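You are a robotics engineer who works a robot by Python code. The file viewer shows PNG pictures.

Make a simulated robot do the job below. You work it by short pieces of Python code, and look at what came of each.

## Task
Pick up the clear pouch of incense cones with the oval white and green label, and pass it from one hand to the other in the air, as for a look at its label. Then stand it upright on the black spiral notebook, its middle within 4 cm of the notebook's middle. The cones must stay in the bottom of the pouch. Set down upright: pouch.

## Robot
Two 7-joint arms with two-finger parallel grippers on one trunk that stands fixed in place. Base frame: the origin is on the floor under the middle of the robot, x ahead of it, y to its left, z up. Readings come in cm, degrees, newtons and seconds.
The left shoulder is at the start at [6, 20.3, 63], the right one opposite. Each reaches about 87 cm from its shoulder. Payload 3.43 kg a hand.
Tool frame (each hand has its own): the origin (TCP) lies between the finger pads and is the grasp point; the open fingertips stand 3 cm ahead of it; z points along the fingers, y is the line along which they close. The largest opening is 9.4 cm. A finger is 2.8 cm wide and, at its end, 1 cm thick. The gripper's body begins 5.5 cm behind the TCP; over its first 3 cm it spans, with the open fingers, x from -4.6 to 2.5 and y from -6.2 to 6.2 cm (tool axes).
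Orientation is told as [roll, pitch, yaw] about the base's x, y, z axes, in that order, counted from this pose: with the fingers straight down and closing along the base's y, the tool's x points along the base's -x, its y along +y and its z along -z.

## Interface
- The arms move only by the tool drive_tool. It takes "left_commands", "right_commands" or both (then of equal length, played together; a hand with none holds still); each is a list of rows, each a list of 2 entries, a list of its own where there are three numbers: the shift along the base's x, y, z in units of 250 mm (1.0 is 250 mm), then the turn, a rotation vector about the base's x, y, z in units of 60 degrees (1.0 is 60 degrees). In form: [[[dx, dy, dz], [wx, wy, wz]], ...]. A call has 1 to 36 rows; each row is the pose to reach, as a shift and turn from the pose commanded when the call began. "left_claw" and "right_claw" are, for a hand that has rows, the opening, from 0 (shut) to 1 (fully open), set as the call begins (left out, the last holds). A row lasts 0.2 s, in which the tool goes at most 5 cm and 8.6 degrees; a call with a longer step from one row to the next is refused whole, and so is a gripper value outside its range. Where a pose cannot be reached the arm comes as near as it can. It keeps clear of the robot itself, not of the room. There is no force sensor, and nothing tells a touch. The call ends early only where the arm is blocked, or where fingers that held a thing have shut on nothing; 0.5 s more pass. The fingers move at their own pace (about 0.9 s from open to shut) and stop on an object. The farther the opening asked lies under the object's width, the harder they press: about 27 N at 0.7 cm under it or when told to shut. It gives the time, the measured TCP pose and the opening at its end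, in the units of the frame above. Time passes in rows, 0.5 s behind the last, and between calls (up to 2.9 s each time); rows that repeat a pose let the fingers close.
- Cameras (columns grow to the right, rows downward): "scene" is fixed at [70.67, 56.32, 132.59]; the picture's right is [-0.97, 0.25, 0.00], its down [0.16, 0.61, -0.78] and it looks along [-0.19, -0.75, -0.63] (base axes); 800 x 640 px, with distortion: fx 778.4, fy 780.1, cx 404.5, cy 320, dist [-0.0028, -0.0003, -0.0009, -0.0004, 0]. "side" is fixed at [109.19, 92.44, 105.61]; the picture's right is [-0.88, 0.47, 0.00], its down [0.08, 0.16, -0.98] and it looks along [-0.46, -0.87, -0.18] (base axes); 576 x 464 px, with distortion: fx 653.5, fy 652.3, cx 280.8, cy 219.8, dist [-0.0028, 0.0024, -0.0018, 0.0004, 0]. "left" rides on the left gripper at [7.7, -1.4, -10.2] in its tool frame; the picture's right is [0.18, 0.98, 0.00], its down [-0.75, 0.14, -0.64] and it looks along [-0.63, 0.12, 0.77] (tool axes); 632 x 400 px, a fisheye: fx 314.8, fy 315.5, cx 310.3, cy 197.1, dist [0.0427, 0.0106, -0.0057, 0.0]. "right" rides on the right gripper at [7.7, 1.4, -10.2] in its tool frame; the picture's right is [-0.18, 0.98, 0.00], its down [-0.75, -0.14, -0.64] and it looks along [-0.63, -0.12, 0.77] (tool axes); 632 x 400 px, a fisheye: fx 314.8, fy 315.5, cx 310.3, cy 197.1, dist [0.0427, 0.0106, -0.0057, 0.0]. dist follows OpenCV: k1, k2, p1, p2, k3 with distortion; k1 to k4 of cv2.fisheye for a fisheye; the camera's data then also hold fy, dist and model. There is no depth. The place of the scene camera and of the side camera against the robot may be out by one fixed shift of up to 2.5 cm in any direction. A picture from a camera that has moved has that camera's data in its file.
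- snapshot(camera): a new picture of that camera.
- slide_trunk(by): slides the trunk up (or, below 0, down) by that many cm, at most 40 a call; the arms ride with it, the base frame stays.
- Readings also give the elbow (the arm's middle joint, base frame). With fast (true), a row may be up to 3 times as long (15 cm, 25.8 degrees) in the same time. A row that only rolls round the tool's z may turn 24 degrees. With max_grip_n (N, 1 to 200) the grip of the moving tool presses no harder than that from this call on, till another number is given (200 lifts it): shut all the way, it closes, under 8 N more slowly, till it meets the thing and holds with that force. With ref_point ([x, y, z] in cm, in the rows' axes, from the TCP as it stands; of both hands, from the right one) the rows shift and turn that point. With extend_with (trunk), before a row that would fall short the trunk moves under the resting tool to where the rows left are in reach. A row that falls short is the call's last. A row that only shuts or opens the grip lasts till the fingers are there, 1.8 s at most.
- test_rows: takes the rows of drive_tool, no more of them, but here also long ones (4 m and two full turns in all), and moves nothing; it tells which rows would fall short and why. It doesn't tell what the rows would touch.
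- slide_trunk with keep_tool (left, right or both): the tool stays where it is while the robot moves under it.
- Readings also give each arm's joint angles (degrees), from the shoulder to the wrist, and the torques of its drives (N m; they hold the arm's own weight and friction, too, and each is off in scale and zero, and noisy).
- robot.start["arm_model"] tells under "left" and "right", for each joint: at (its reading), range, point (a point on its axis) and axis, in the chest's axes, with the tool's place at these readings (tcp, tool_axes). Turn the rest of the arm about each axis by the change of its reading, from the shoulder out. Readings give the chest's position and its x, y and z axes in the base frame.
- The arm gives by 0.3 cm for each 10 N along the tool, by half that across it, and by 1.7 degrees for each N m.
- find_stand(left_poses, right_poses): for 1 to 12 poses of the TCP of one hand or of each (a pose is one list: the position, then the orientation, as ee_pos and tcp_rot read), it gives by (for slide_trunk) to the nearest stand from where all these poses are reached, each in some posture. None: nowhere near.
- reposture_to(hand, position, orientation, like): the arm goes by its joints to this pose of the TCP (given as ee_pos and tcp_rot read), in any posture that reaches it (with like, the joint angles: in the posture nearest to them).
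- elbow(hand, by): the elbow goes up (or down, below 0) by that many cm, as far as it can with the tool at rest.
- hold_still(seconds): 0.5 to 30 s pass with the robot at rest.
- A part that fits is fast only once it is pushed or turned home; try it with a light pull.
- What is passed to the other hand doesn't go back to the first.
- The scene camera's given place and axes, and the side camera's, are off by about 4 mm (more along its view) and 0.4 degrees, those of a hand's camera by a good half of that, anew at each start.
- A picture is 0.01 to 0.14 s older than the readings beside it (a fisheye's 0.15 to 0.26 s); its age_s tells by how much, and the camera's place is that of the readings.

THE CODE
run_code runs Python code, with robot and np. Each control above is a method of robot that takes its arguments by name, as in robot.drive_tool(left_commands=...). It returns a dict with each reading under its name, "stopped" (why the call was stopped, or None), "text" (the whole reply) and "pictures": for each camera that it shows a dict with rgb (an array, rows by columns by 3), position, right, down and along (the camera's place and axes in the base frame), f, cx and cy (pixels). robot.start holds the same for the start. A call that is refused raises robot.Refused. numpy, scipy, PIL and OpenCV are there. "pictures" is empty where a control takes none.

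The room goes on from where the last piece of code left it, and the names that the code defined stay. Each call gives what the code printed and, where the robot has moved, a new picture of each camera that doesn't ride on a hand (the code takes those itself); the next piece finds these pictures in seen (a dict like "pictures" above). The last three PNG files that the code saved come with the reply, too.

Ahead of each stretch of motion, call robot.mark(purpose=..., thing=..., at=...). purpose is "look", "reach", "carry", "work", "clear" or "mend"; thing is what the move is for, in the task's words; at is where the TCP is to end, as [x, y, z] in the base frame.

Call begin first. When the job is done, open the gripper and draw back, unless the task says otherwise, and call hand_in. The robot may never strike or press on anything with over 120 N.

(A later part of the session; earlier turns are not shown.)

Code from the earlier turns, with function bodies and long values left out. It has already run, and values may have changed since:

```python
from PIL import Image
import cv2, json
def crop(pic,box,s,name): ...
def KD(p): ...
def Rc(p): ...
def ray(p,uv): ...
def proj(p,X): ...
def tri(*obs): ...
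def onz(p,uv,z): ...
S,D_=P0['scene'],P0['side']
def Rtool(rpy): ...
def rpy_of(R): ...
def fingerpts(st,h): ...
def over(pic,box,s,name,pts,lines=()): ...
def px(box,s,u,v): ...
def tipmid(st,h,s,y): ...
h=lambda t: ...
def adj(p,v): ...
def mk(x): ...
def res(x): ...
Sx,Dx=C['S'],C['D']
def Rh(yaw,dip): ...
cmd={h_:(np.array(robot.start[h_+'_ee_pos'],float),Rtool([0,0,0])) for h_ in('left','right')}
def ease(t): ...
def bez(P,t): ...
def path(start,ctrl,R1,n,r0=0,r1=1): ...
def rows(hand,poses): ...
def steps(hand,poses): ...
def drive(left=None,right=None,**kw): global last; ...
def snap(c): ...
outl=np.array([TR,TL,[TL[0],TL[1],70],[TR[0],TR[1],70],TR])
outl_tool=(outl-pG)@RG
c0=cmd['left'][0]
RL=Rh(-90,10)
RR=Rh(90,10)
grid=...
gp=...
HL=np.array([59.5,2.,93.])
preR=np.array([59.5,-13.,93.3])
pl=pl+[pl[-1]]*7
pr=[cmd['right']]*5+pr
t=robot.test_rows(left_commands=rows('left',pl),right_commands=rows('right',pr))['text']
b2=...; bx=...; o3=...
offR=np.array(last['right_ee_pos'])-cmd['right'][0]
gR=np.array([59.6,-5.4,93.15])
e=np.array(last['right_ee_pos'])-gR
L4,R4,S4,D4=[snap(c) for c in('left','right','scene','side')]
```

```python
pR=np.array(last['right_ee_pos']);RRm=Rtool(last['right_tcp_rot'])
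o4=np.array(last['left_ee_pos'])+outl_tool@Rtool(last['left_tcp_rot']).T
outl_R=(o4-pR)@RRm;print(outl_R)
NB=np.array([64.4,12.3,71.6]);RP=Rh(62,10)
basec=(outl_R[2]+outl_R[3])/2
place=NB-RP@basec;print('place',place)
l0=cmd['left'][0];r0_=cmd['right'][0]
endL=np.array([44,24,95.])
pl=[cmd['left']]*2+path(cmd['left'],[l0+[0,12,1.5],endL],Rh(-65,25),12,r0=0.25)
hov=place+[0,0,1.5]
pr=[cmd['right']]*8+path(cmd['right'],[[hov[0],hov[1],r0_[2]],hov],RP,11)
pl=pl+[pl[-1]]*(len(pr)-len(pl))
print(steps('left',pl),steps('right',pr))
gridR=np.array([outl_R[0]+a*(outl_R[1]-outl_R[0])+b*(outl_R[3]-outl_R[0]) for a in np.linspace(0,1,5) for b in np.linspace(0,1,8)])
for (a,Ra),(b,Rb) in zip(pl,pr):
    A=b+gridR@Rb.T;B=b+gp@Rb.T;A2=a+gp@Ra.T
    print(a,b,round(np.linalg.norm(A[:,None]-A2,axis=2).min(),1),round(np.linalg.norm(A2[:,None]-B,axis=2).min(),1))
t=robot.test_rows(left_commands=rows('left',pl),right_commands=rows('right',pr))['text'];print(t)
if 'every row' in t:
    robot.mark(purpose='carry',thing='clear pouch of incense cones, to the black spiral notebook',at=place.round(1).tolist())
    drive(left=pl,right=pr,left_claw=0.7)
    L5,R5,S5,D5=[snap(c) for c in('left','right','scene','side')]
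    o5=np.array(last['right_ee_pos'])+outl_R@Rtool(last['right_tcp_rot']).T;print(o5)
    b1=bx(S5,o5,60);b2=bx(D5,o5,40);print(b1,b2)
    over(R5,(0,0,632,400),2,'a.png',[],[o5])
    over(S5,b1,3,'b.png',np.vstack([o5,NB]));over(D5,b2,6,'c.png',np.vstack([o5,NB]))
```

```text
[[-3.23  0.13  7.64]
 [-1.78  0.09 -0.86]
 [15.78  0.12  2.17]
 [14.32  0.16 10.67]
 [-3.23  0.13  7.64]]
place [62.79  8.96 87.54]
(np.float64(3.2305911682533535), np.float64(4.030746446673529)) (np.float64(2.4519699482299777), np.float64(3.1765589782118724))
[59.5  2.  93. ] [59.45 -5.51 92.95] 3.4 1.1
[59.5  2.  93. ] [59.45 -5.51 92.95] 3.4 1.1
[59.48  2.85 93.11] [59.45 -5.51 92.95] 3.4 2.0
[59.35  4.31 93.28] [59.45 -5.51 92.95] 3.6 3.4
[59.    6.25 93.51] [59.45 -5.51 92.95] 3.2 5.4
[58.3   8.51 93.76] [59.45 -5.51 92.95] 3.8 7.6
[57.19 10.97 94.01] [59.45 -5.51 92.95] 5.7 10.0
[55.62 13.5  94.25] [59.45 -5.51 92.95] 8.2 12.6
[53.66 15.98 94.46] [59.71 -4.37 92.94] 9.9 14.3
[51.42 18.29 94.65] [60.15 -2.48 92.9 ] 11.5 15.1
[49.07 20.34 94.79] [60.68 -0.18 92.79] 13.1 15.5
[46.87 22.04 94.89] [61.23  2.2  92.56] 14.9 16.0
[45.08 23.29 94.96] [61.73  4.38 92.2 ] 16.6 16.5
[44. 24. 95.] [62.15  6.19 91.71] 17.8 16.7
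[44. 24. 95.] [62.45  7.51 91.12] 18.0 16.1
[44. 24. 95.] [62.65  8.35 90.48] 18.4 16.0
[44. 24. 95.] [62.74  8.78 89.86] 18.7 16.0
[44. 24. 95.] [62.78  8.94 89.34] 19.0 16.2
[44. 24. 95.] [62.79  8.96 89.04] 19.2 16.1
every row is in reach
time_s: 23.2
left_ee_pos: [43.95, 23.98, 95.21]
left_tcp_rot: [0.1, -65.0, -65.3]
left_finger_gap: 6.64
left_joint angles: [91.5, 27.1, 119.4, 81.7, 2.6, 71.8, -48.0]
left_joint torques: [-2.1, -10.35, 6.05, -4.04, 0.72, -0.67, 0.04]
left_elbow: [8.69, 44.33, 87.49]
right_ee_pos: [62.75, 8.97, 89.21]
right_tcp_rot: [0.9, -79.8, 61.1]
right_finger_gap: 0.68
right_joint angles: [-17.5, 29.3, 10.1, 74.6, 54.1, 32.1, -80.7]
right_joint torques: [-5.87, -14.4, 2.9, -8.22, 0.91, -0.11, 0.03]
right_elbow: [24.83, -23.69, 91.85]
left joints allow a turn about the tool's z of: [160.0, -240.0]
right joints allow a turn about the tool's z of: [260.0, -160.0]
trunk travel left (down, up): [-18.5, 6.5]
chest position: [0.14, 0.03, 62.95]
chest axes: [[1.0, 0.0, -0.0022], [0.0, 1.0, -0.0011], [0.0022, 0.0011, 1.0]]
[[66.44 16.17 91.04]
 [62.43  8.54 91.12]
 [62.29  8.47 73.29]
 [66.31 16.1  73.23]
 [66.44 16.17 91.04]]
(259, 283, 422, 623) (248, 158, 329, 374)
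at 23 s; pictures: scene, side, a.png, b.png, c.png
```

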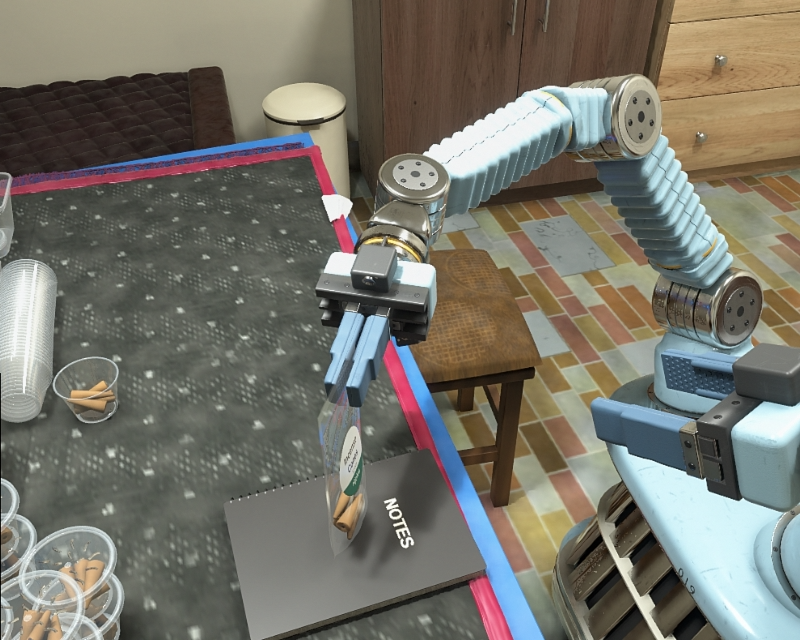

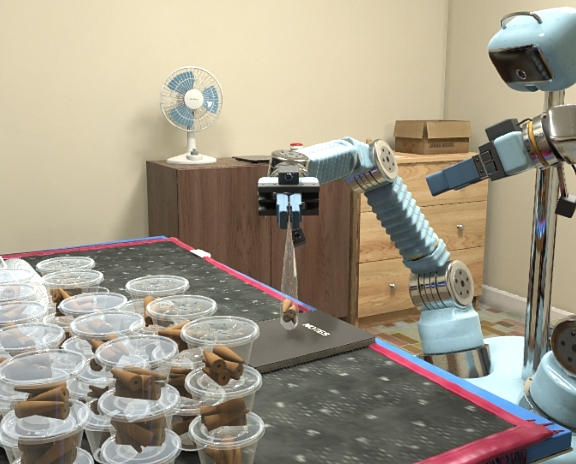

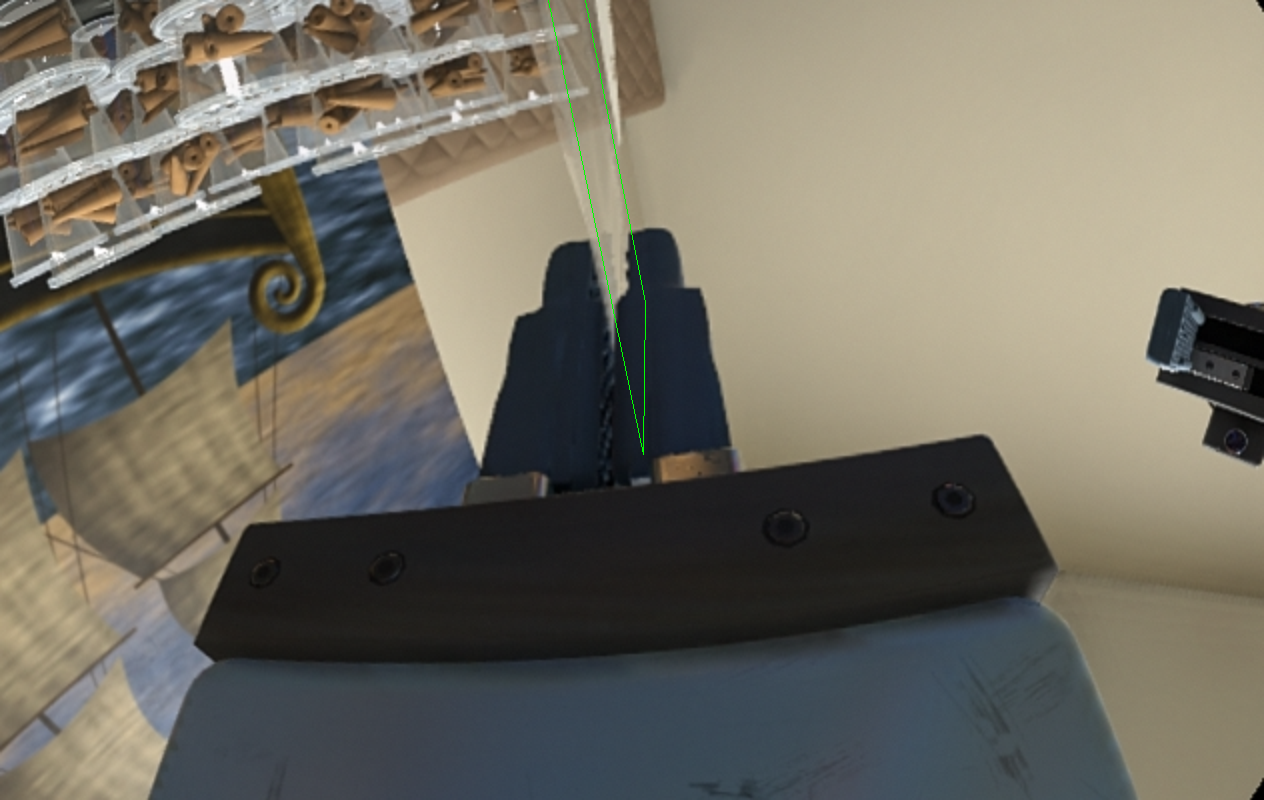

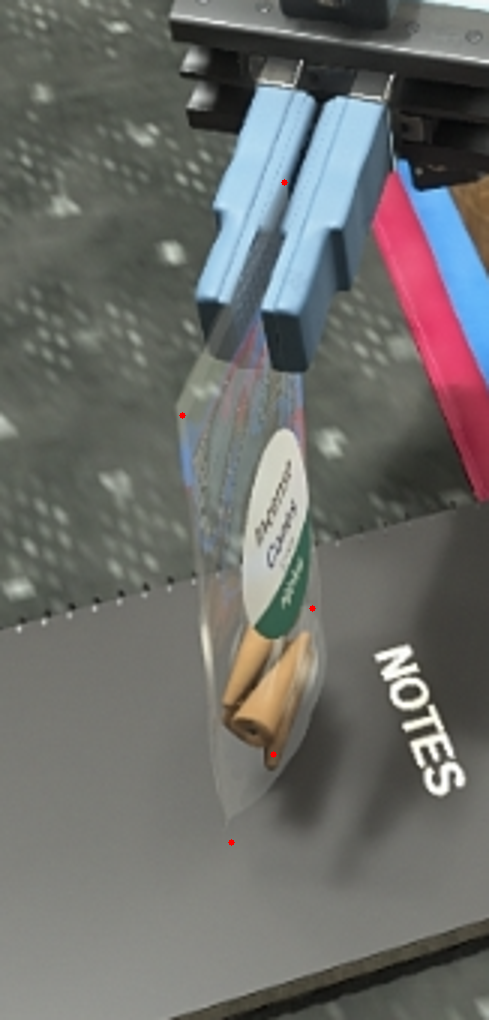

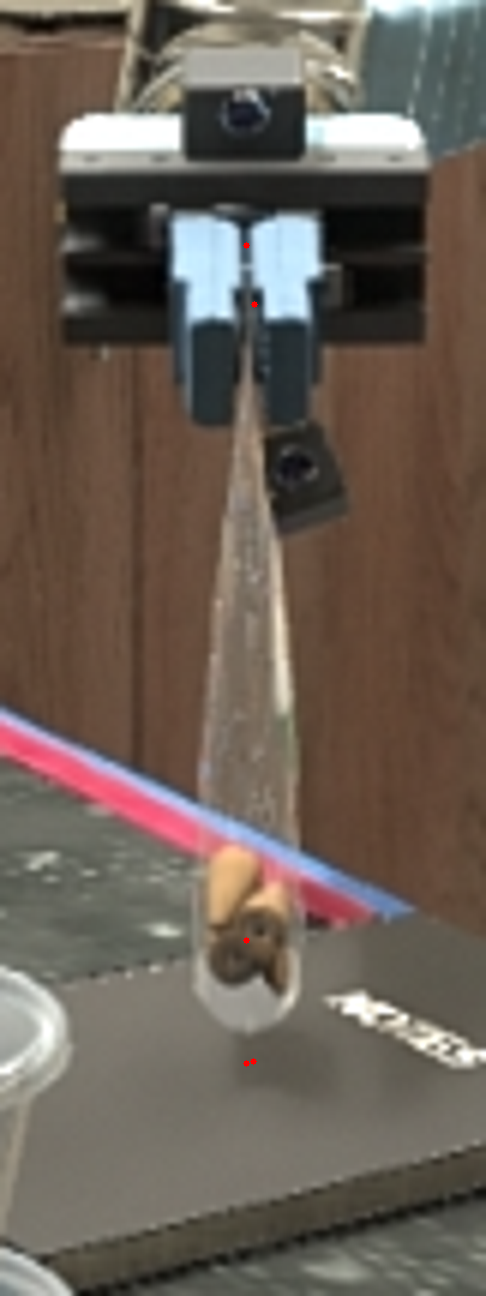

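```python
def enh(pic,box,s,name,pts=(),lines=()):
    im=over(pic,box,s,None,[],[]).astype(float)
    lo,hi=np.percentile(im,1),np.percentile(im,98)
    im=np.clip((im-lo)/(hi-lo)*255,0,255).astype(np.uint8)
    f=lambda X:((proj(pic,X)+0.5-np.array(box[:2]))*s).round().astype(int)
    for l in lines:
        for q in f(l): cv2.circle(im,tuple(int(a) for a in q),2,(0,255,0),-1)
    if name: Image.fromarray(im).save(name)
    return im
def lens(o,w=3.8,t=1.25):
    c=(o[2]+o[3])/2;a=(o[2]-o[3]);a/=np.linalg.norm(a);up=o[0]-o[3];up/=np.linalg.norm(up);n=np.cross(up,a)
    s=np.linspace(-1,1,13)
    return np.array([c+a*w*x+sg*n*t*(1-x*x)**0.6 for sg in(1,-1) for x in s])
print('bottom corner',tri((S5,px(b1,3,228,820)),(D5,px(b2,6,250,1033))))
A=enh(S5,(315,485,385,570),9,None,lines=[lens(o5)]);B=enh(D5,(260,275,330,360),9,None,lines=[lens(o5)])
Image.fromarray(np.hstack([A,B])).save('a.png')
A=enh(Sx,(180,285,250,360),9,None,lines=[lens(outl)]);B=enh(D4,(240,220,310,295),9,None,lines=[lens(o4)])
Image.fromarray(np.hstack([A,B])).save('b.png')
A=enh(R4,(240,0,360,200),5,None);B=enh(R5,(240,0,360,200),5,None)
Image.fromarray(np.hstack([A,B])).save('c.png')
```

```text
bottom corner (array([66.27, 15.79, 73.82]), array([0.03, 0.03]))
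at 23 s; pictures: a.png, b.png, c.png
```

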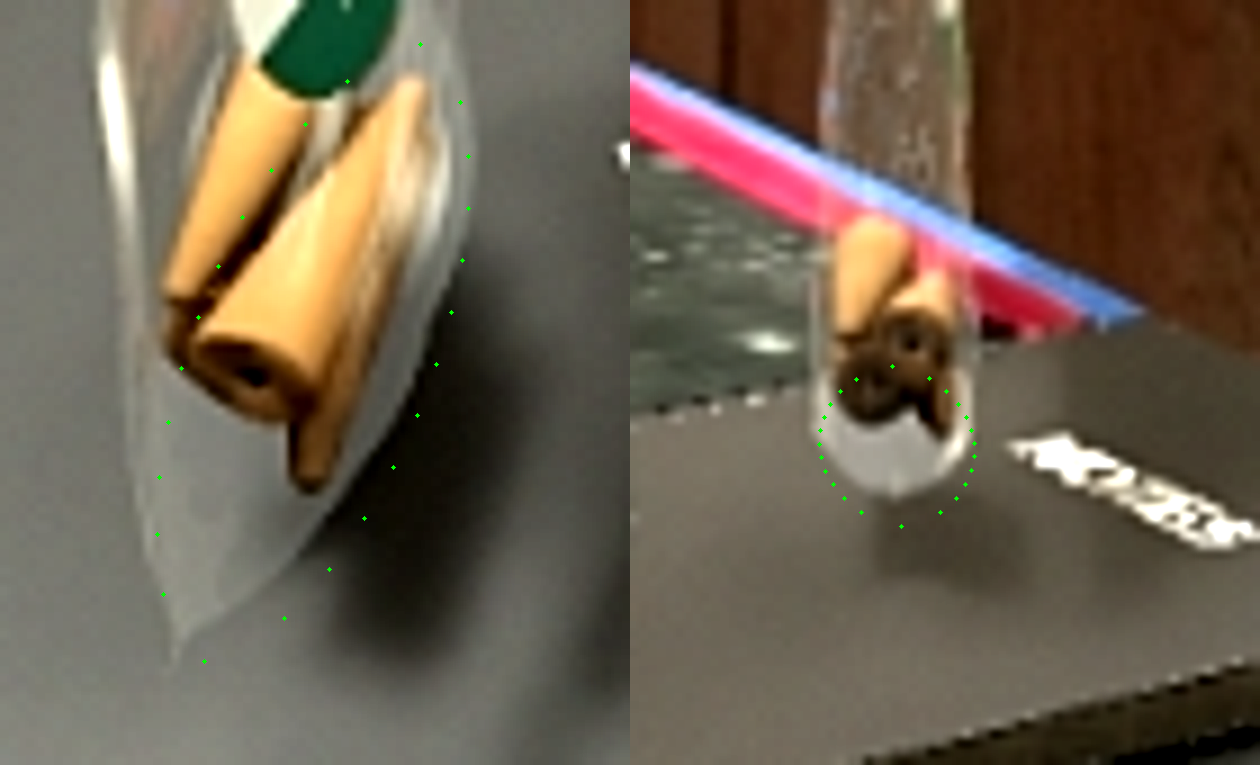

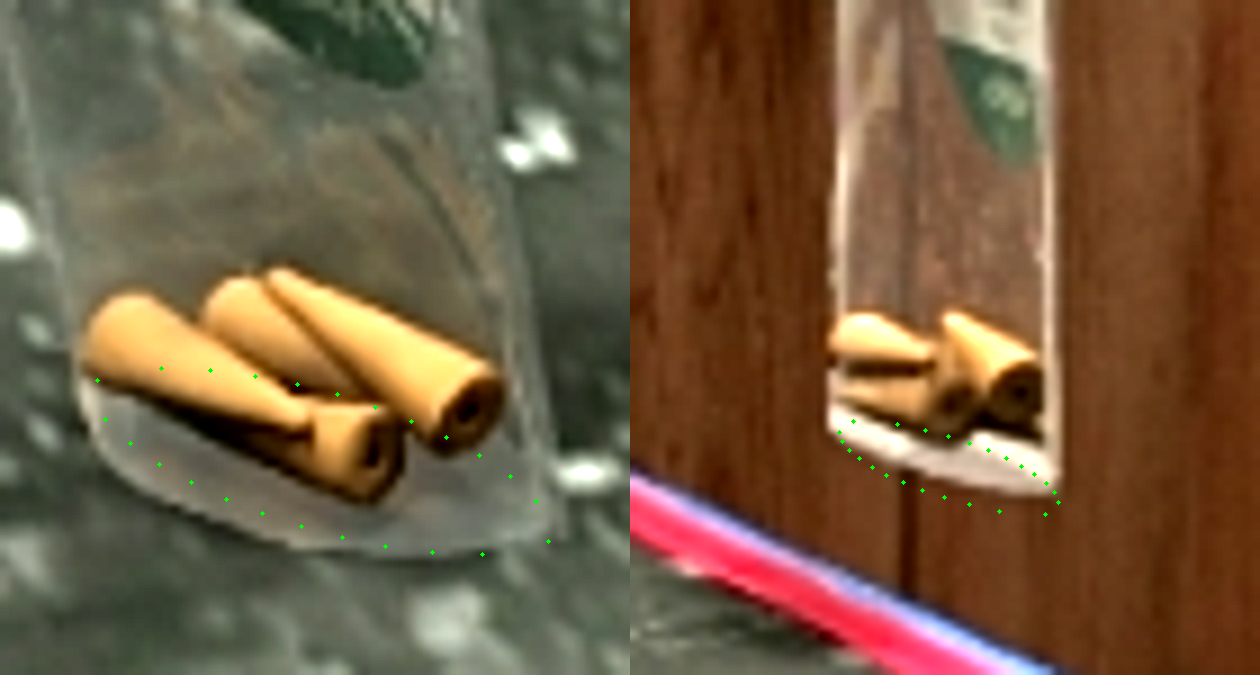

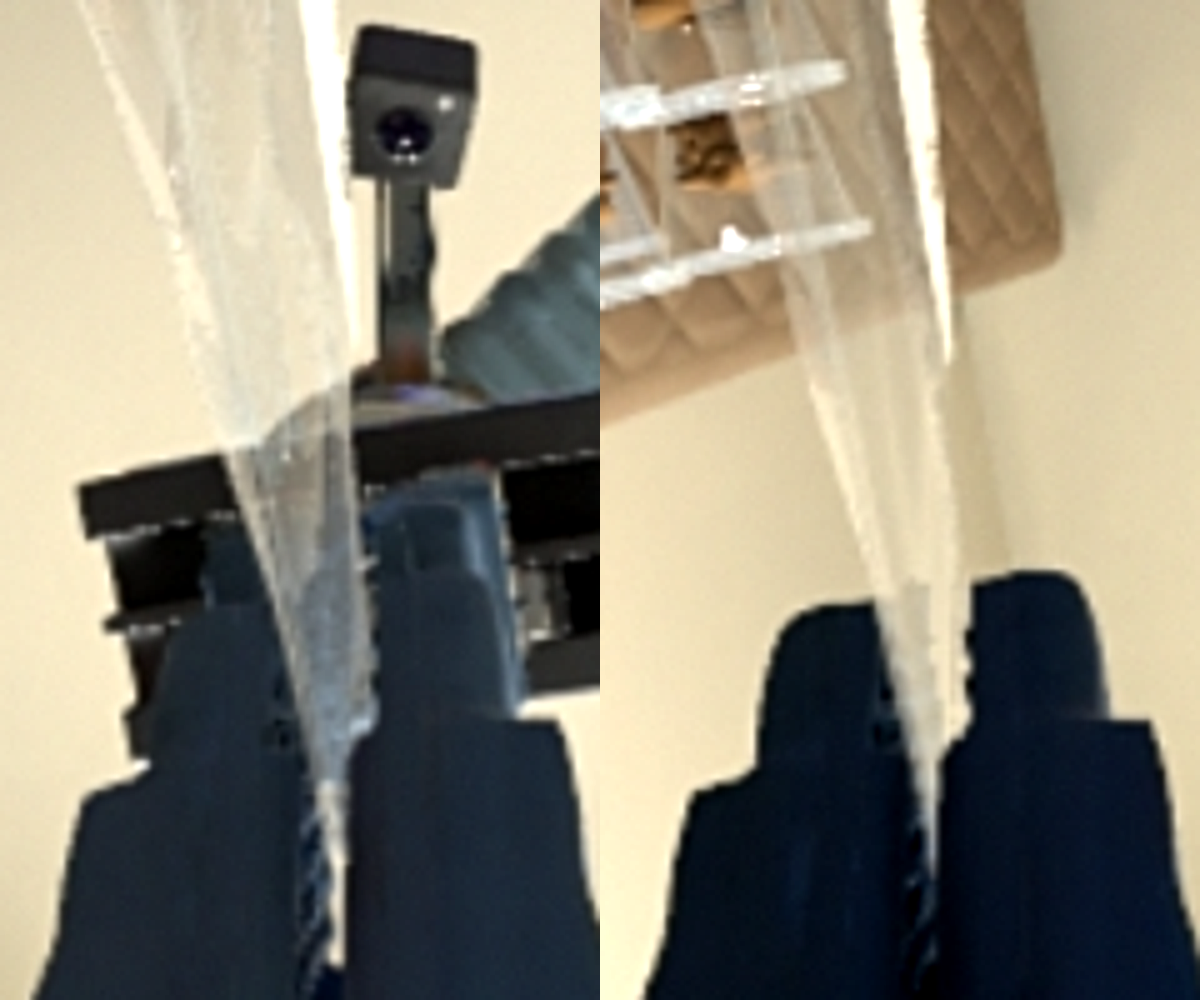

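```python
tgt=cmd['right'][0]+[0,0,-2.05]
robot.mark(purpose='carry',thing='clear pouch of incense cones, onto the black spiral notebook',at=[62.8,9.0,87.1])
drive(right=path(cmd['right'],[tgt,tgt],RP,4))
R6,S6,D6=[snap(c) for c in('right','scene','side')]
o6=o5.copy();o6[:,2]-=o5[2:4,2].mean()-71.6
A=enh(S6,(315,495,385,580),9,None,lines=[lens(o6)]);B=enh(D6,(260,285,330,370),9,None,lines=[lens(o6)])
Image.fromarray(np.hstack([A,B])).save('a.png')
over(D6,b2,5,'b.png',[])
A=enh(R5,(240,0,360,200),5,None);B=enh(R6,(240,0,360,200),5,None)
Image.fromarray(np.hstack([A,B])).save('c.png')
```

```text
time_s: 24.2
left_ee_pos: [43.95, 23.98, 95.21]
left_tcp_rot: [0.1, -65.0, -65.3]
left_finger_gap: 6.64
left_joint angles: [91.5, 27.1, 119.4, 81.7, 2.6, 71.8, -48.0]
left_joint torques: [-2.51, -9.92, 5.86, -4.25, 0.72, -0.62, 0.01]
left_elbow: [8.69, 44.33, 87.49]
right_ee_pos: [62.76, 8.99, 87.18]
right_tcp_rot: [1.0, -79.8, 60.9]
right_finger_gap: 0.68
right_joint angles: [-15.0, 29.6, 12.7, 77.7, 57.3, 30.2, -85.9]
right_joint torques: [-5.67, -14.56, 3.05, -8.24, 0.8, -0.02, 0.01]
right_elbow: [25.42, -24.5, 91.31]
right joints allow a turn about the tool's z of: [260.0, -170.0]
trunk travel left (down, up): [-18.5, 6.5]
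chest position: [0.14, 0.03, 62.95]
chest axes: [[1.0, 0.0, -0.0023], [0.0, 1.0, -0.0011], [0.0023, 0.0011, 1.0]]
at 24 s; pictures: scene, side, a.png, b.png, c.png
```

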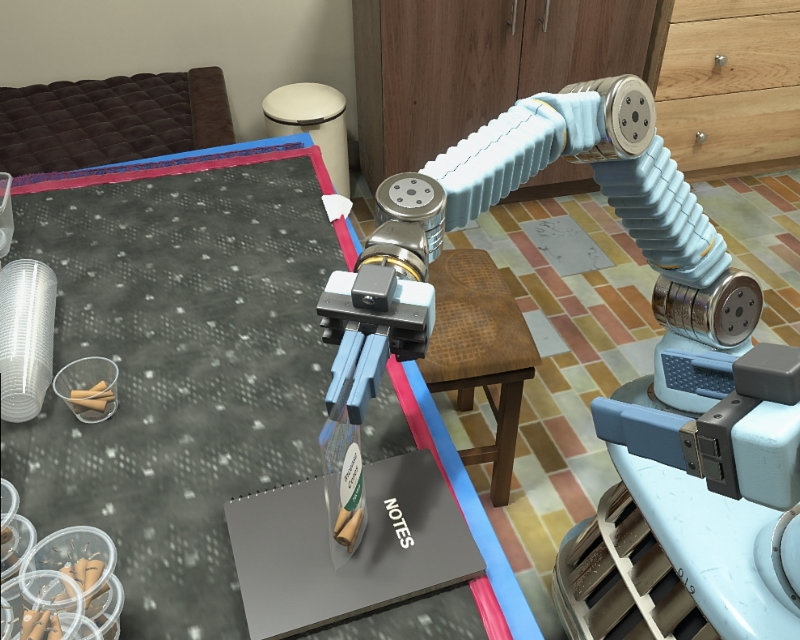

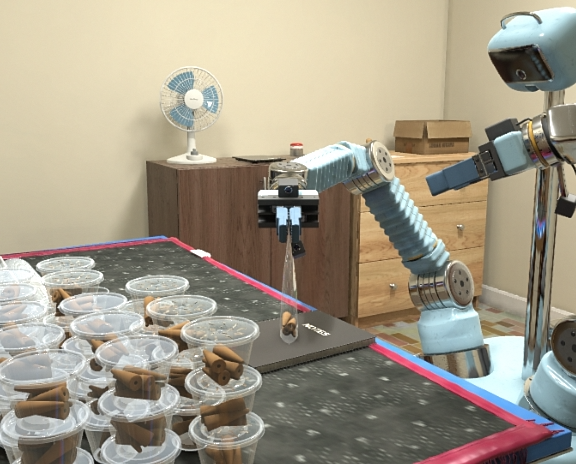

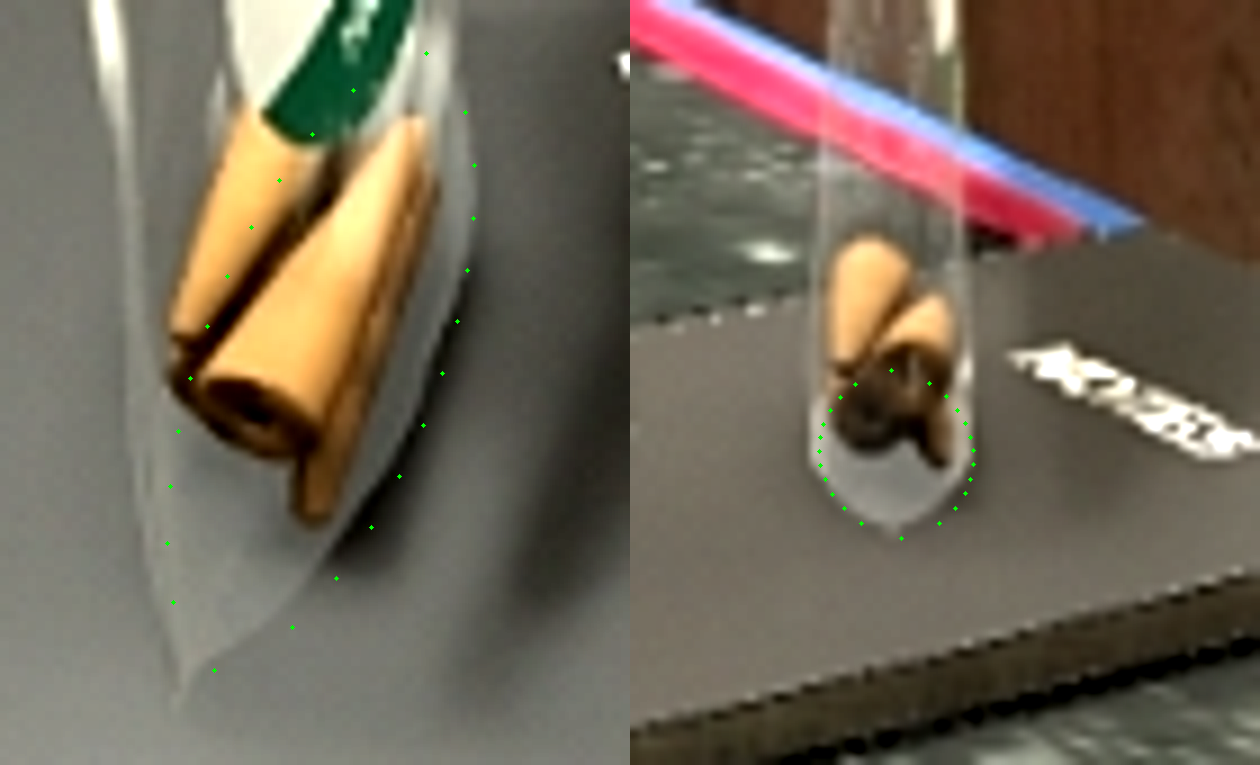

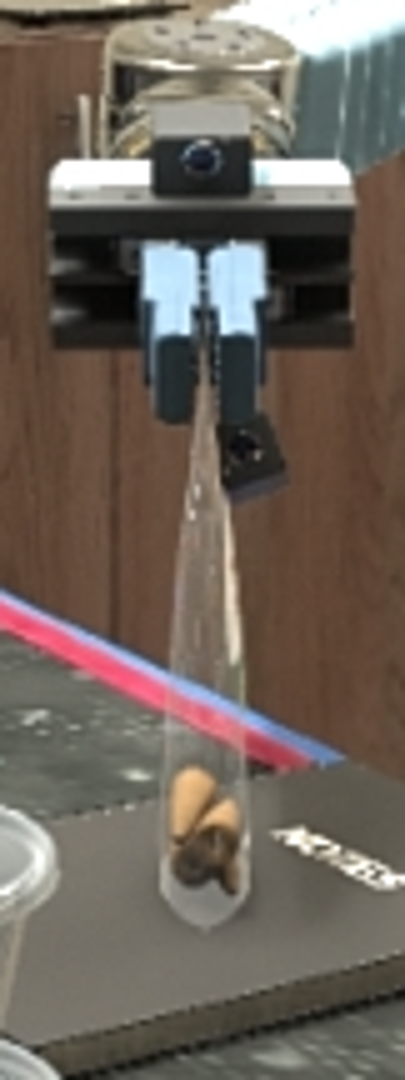

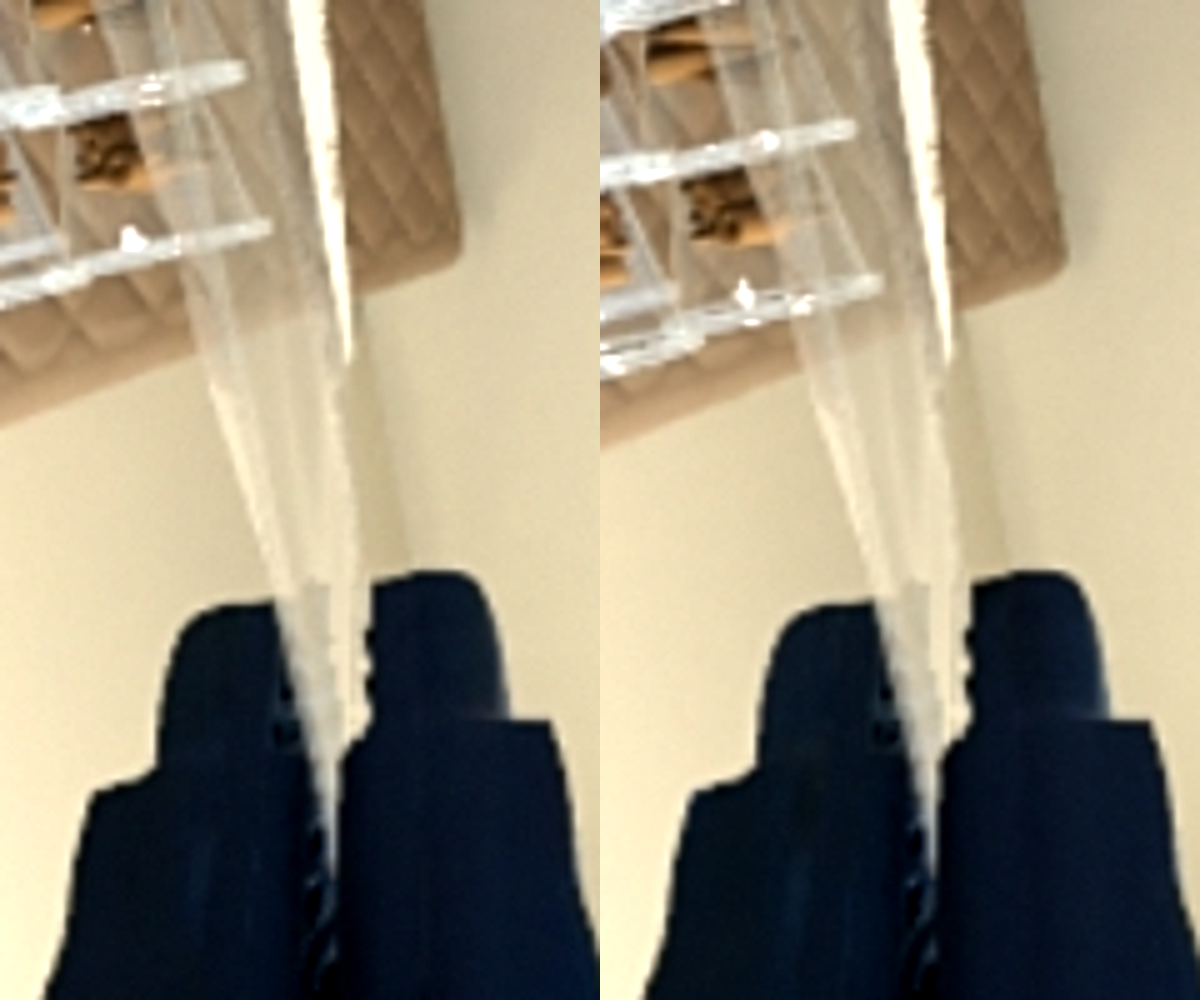

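```python
drive(right=[(cmd['right'][0]+[0,0,-0.25],RP)])
R7,S7,D7=[snap(c) for c in('right','scene','side')]
A=enh(S7,(315,495,385,580),9,None,lines=[lens(o6)]);B=enh(D7,(260,285,330,370),9,None,lines=[lens(o6)])
Image.fromarray(np.hstack([A,B])).save('a.png')
A=enh(R6,(240,0,360,200),5,None);B=enh(R7,(240,0,360,200),5,None)
Image.fromarray(np.hstack([A,B])).save('c.png')
```

```text
time_s: 24.7
left_ee_pos: [43.92, 23.96, 95.24]
left_tcp_rot: [0.1, -65.0, -65.4]
left_finger_gap: 6.64
left_joint angles: [91.5, 27.1, 119.4, 81.7, 2.6, 71.8, -48.0]
left_joint torques: [-2.81, -9.48, 5.51, -3.88, 0.71, -0.67, -0.04]
left_elbow: [8.69, 44.33, 87.49]
right_ee_pos: [62.69, 8.99, 87.07]
right_tcp_rot: [0.4, -80.2, 61.5]
right_finger_gap: 0.68
right_joint angles: [-14.5, 29.6, 13.3, 78.2, 58.0, 29.9, -87.0]
right_joint torques: [-4.85, -11.6, 2.33, -5.37, 0.02, 0.01, 0.07]
right_elbow: [25.43, -24.62, 91.76]
right joints allow a turn about the tool's z of: [260.0, -170.0]
trunk travel left (down, up): [-18.5, 6.5]
chest position: [0.11, 0.02, 62.96]
chest axes: [[1.0, 0.0, -0.0018], [0.0, 1.0, -0.0009], [0.0018, 0.0009, 1.0]]
at 25 s; pictures: scene, side, a.png, c.png
```

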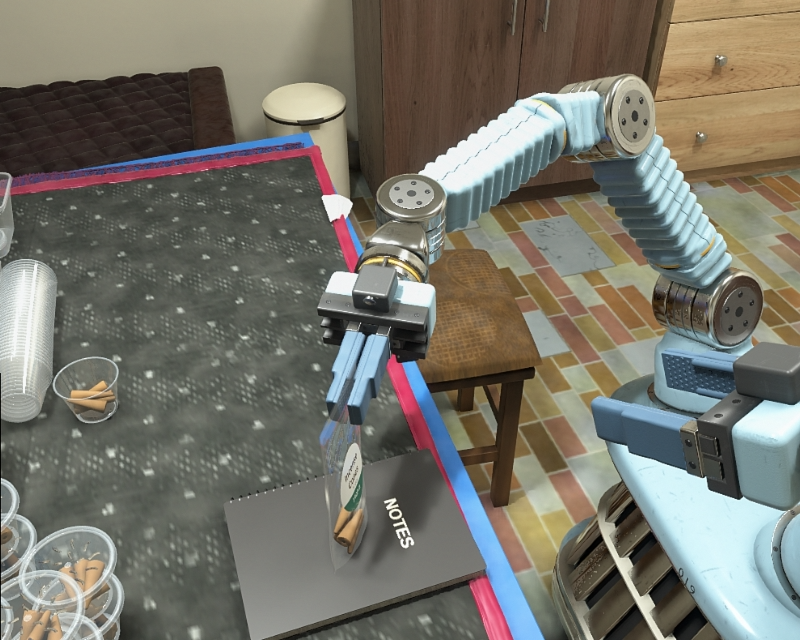

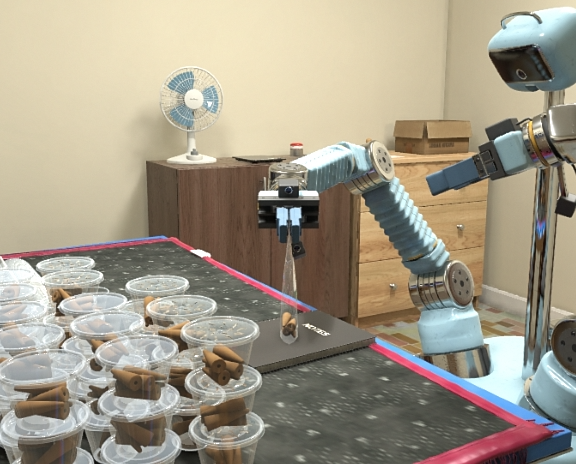

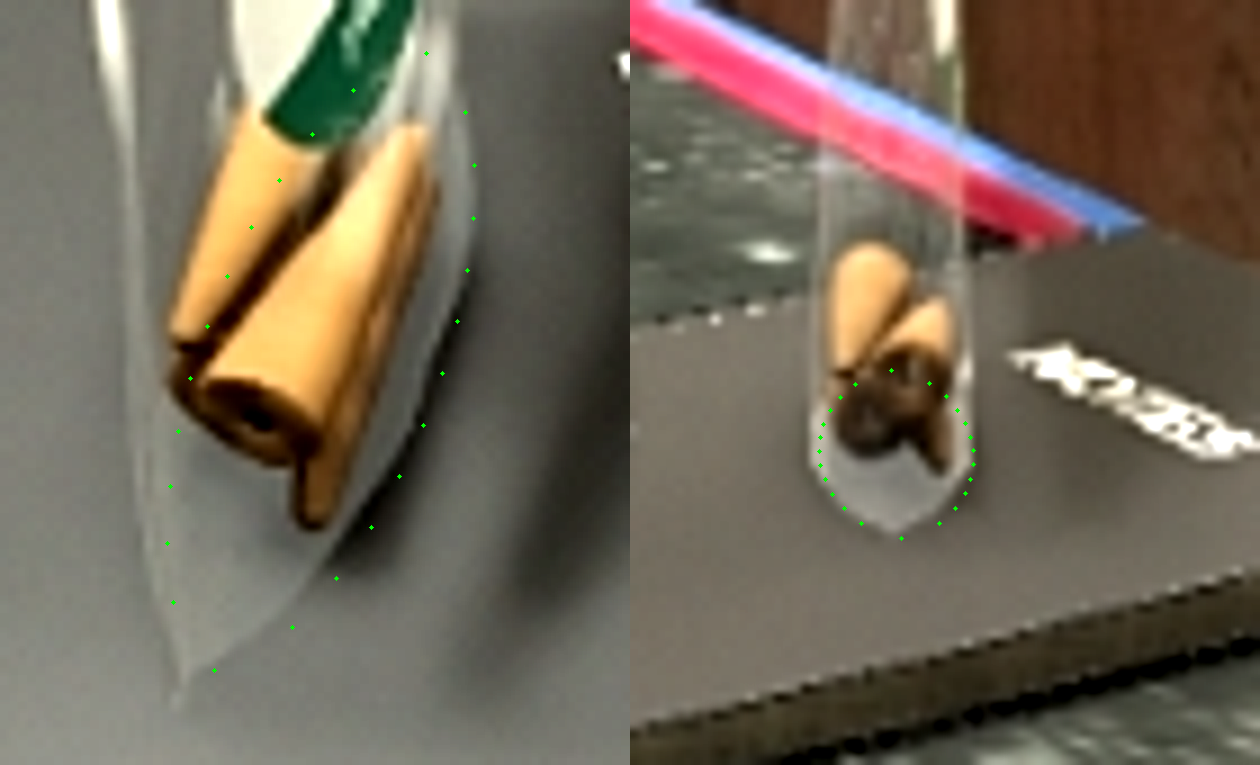

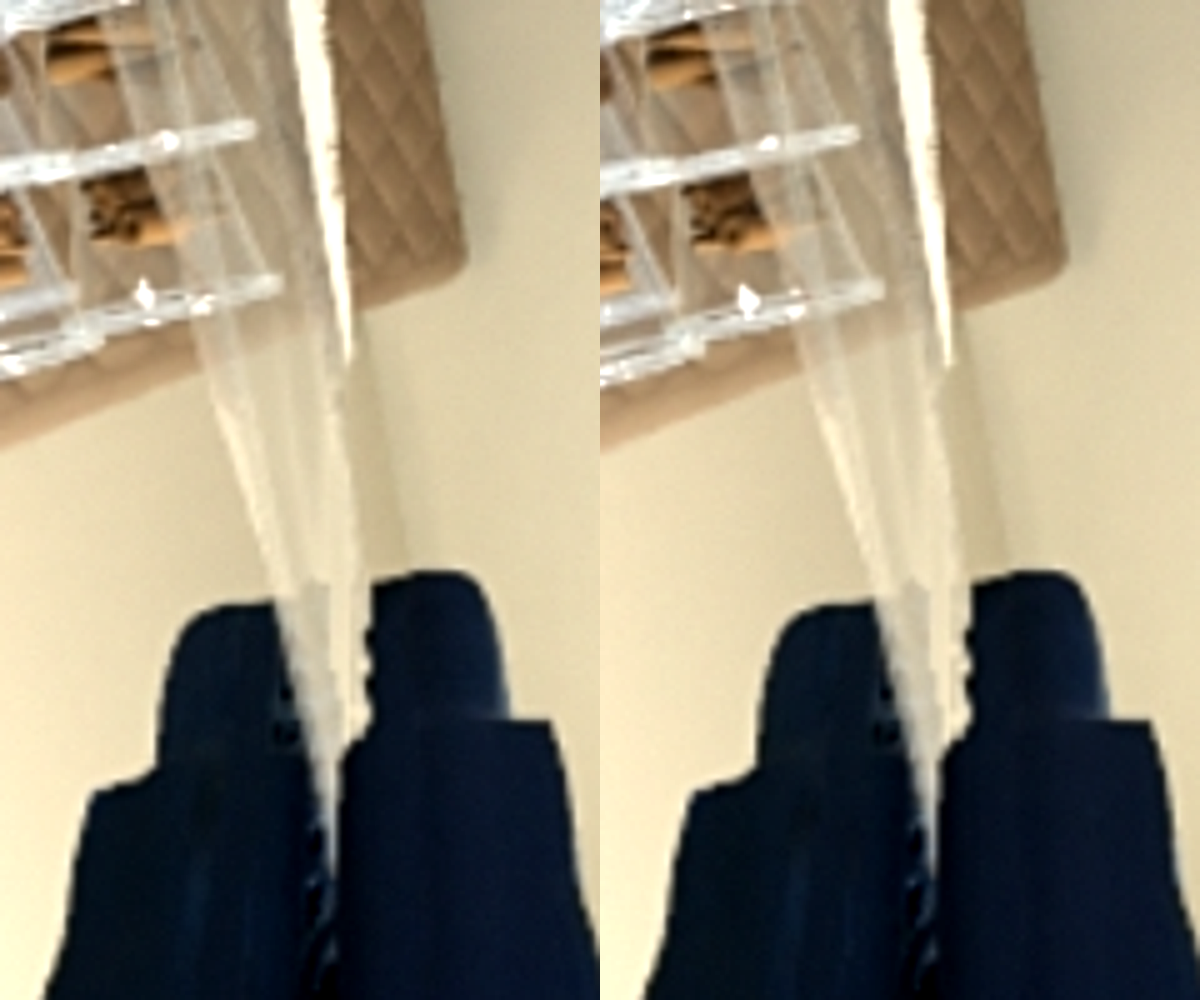

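```python
r0_=cmd['right'][0];endR=r0_-16*RP[:,2]+[0,0,3]
pr=[cmd['right']]*3+path(cmd['right'],[r0_-9*RP[:,2],endR],RP,8)
t=robot.test_rows(right_commands=rows('right',pr))['text'];print(t,endR,steps('right',pr))
if 'every row' in t:
    robot.mark(purpose='clear',thing='clear pouch of incense cones',at=endR.round(1).tolist())
    drive(right=pr,right_claw=0.7)
    R8,L8,S8,D8=[snap(c) for c in('right','left','scene','side')]
    over(S8,(210,380,500,640),4,'a.png',[NB]);over(D8,(230,190,390,380),5,'b.png',[NB])
    Image.fromarray(np.vstack([over(R8,(0,0,632,400),1,None,[],[o6]),over(L8,(0,0,632,400),1,None,[],[o6])])).save('c.png')
```

```text
every row is in reach [55.39 -4.95 92.51] (np.float64(2.8635556377145512), np.float64(0.0))
time_s: 28.0
left_ee_pos: [43.95, 23.94, 95.22]
left_tcp_rot: [0.1, -65.0, -65.3]
left_finger_gap: 6.64
left_joint angles: [91.4, 27.1, 119.3, 81.7, 2.6, 71.8, -48.0]
left_joint torques: [-2.34, -10.19, 5.8, -4.04, 0.72, -0.63, 0.02]
left_elbow: [8.69, 44.33, 87.49]
right_ee_pos: [55.31, -4.84, 92.74]
right_tcp_rot: [1.2, -79.9, 60.7]
right_finger_gap: 6.54
right_joint angles: [-2.8, 8.8, 11.8, 90.1, 58.0, 45.3, -84.5]
right_joint torques: [-3.69, -10.58, 2.64, -7.64, 1.34, -0.02, -0.03]
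right_elbow: [14.6, -30.44, 94.71]
right joints allow a turn about the tool's z of: [260.0, -90.0]
trunk travel left (down, up): [-18.5, 6.5]
chest position: [0.12, -0.0, 62.95]
chest axes: [[1.0, 0.0, -0.0019], [0.0, 1.0, -0.0007], [0.0019, 0.0007, 1.0]]
at 28 s; pictures: scene, side, a.png, b.png, c.png
```

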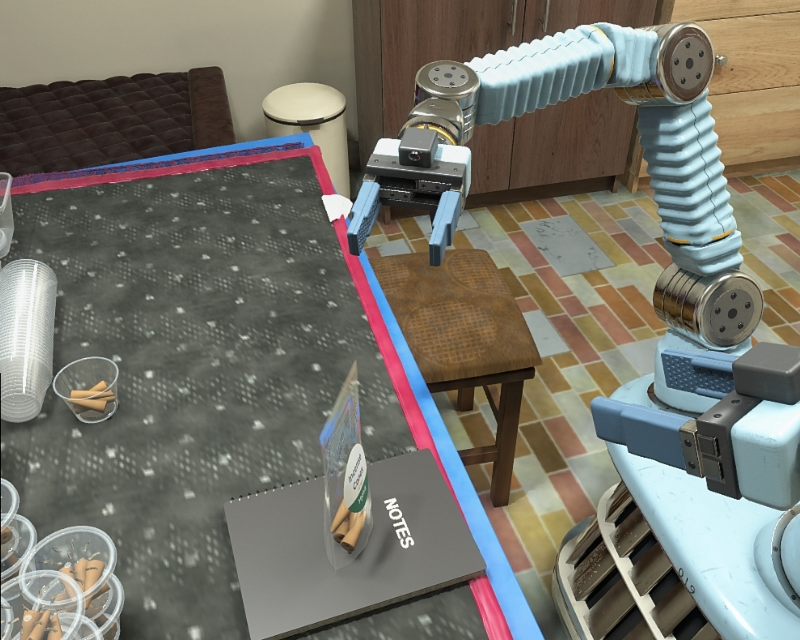

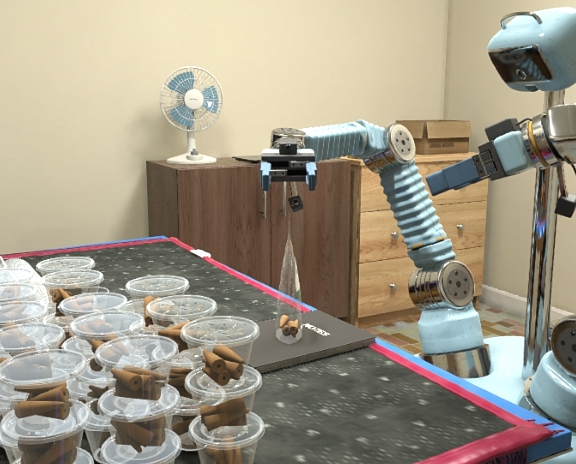

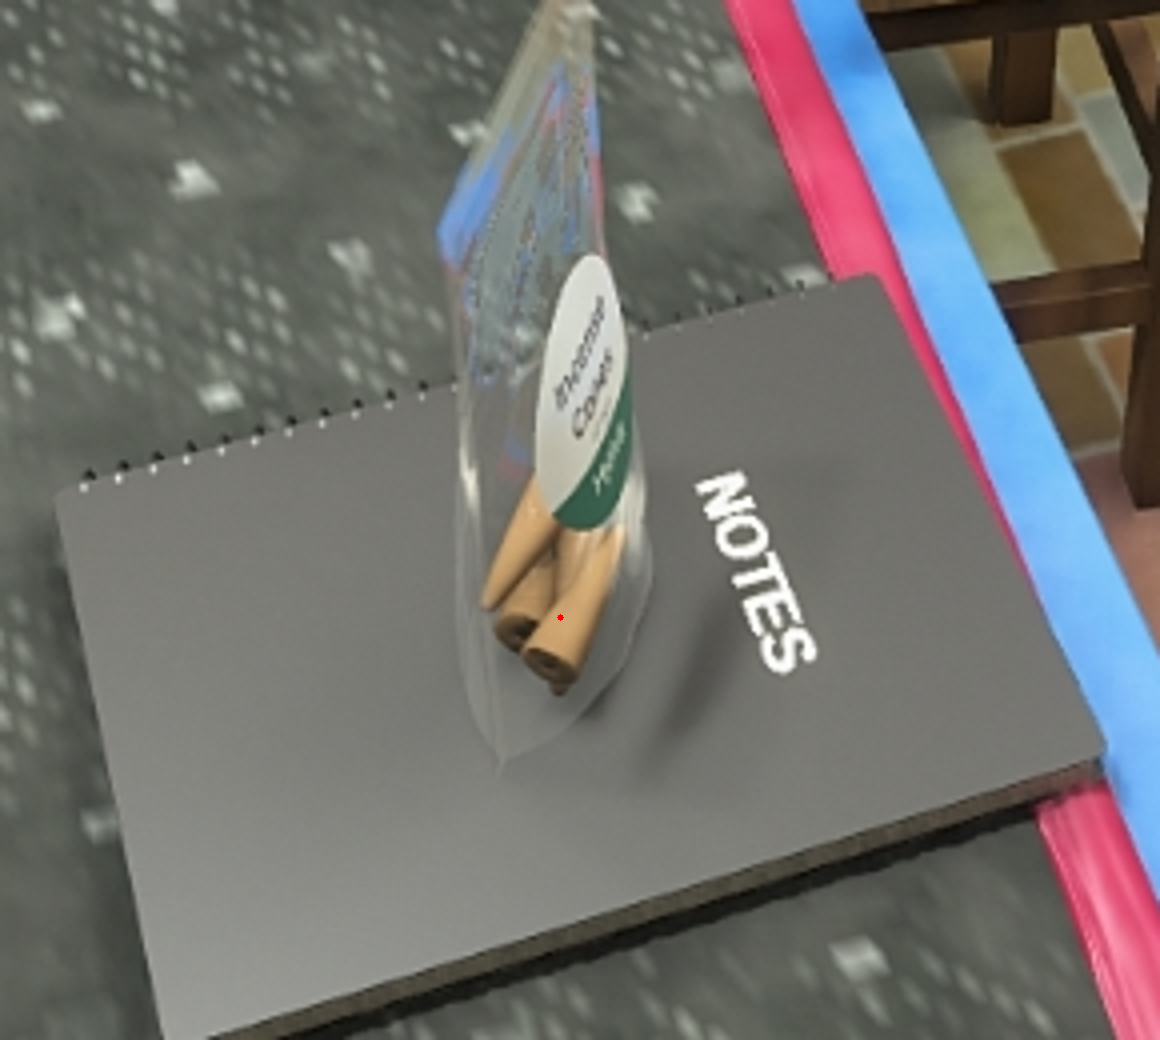

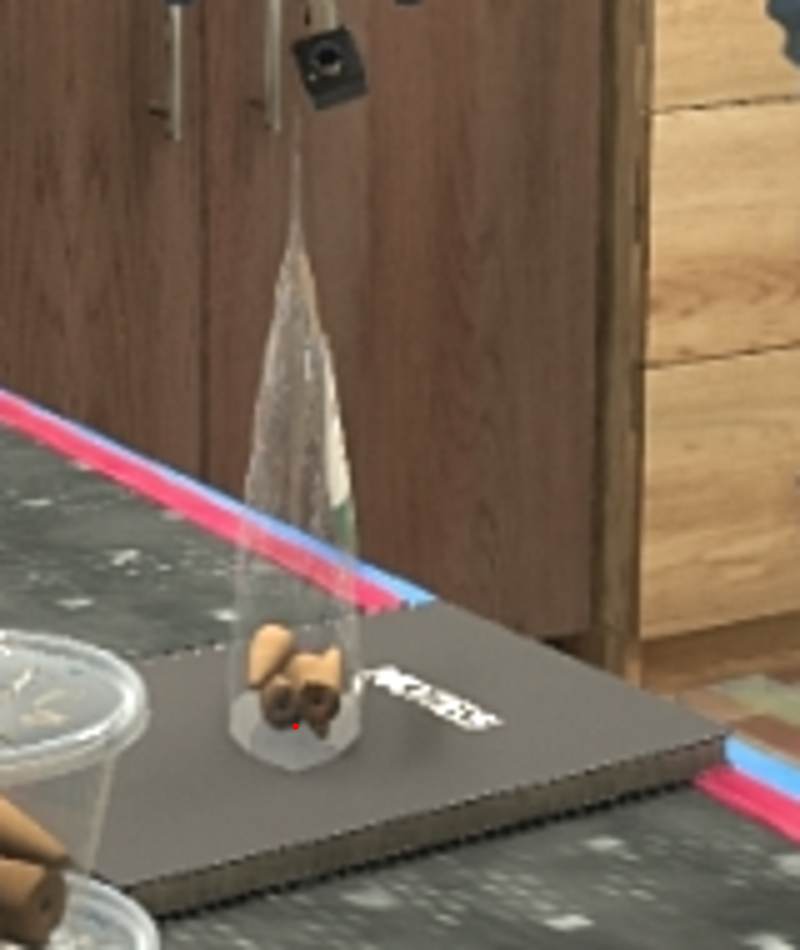

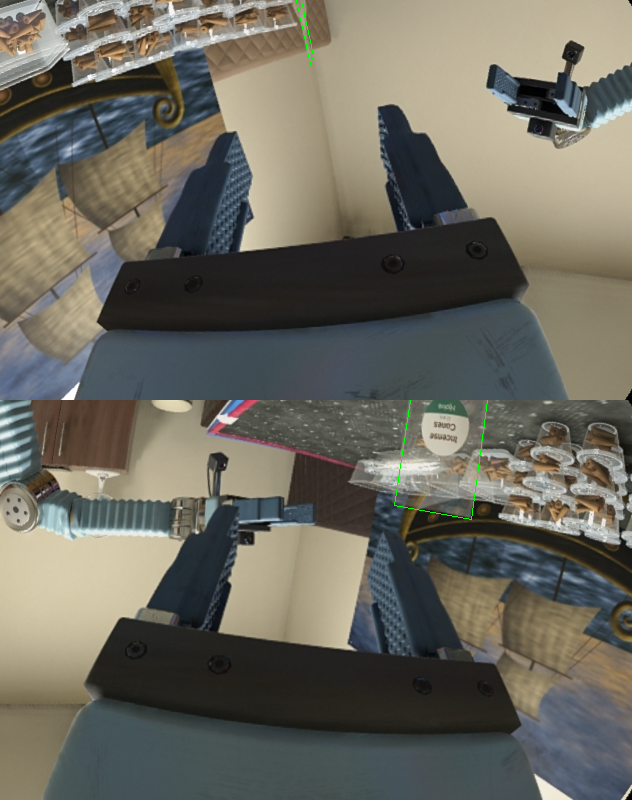

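```python
a,ra=tri((S8,(357,360.5)),(L8,(396,105)));b,rb=tri((S8,(319.5,437)),(L8,(472,119)))
print(a,ra,b,rb,'offset of top middle',((a+b)/2-NB)[:2])
c,rc=tri((S8,px((210,380),4,555,620)),(D8,px((230,190),5,296,724)));print('base middle',c,rc)
d=np.abs(cv2.GaussianBlur(S8['rgb'],(5,5),0).astype(int)-cv2.GaussianBlur(S['rgb'],(5,5),0)).max(2)
Image.fromarray(np.clip(d*4,0,255).astype(np.uint8)).save('a.png')
```

```text
[62.3   9.04 89.59] [0.07 0.07] [66.57 16.29 89.46] [0.04 0.04] offset of top middle [0.04 0.37]
base middle [64.51 12.5  71.77] [0.03 0.03]
at 28 s; pictures: a.png
```

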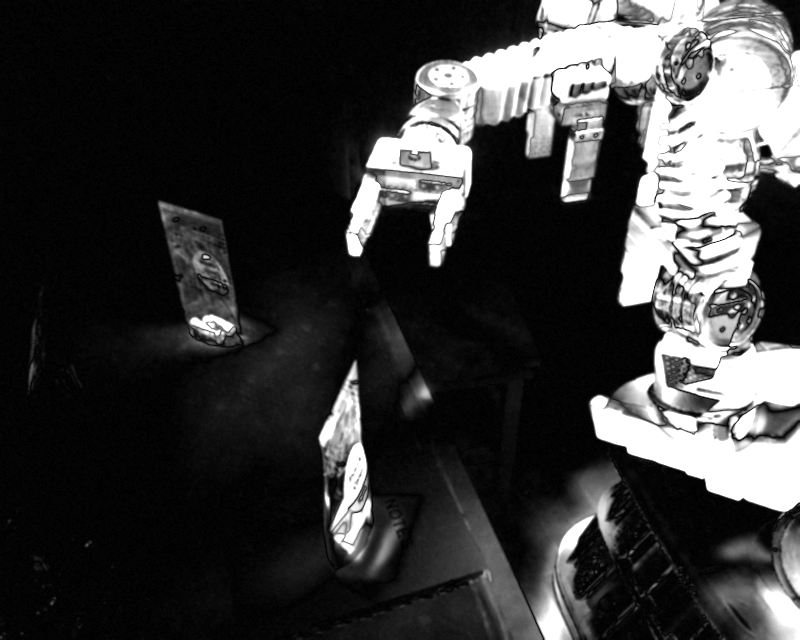

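Request:
hand_in()

```text
Handed in.
```

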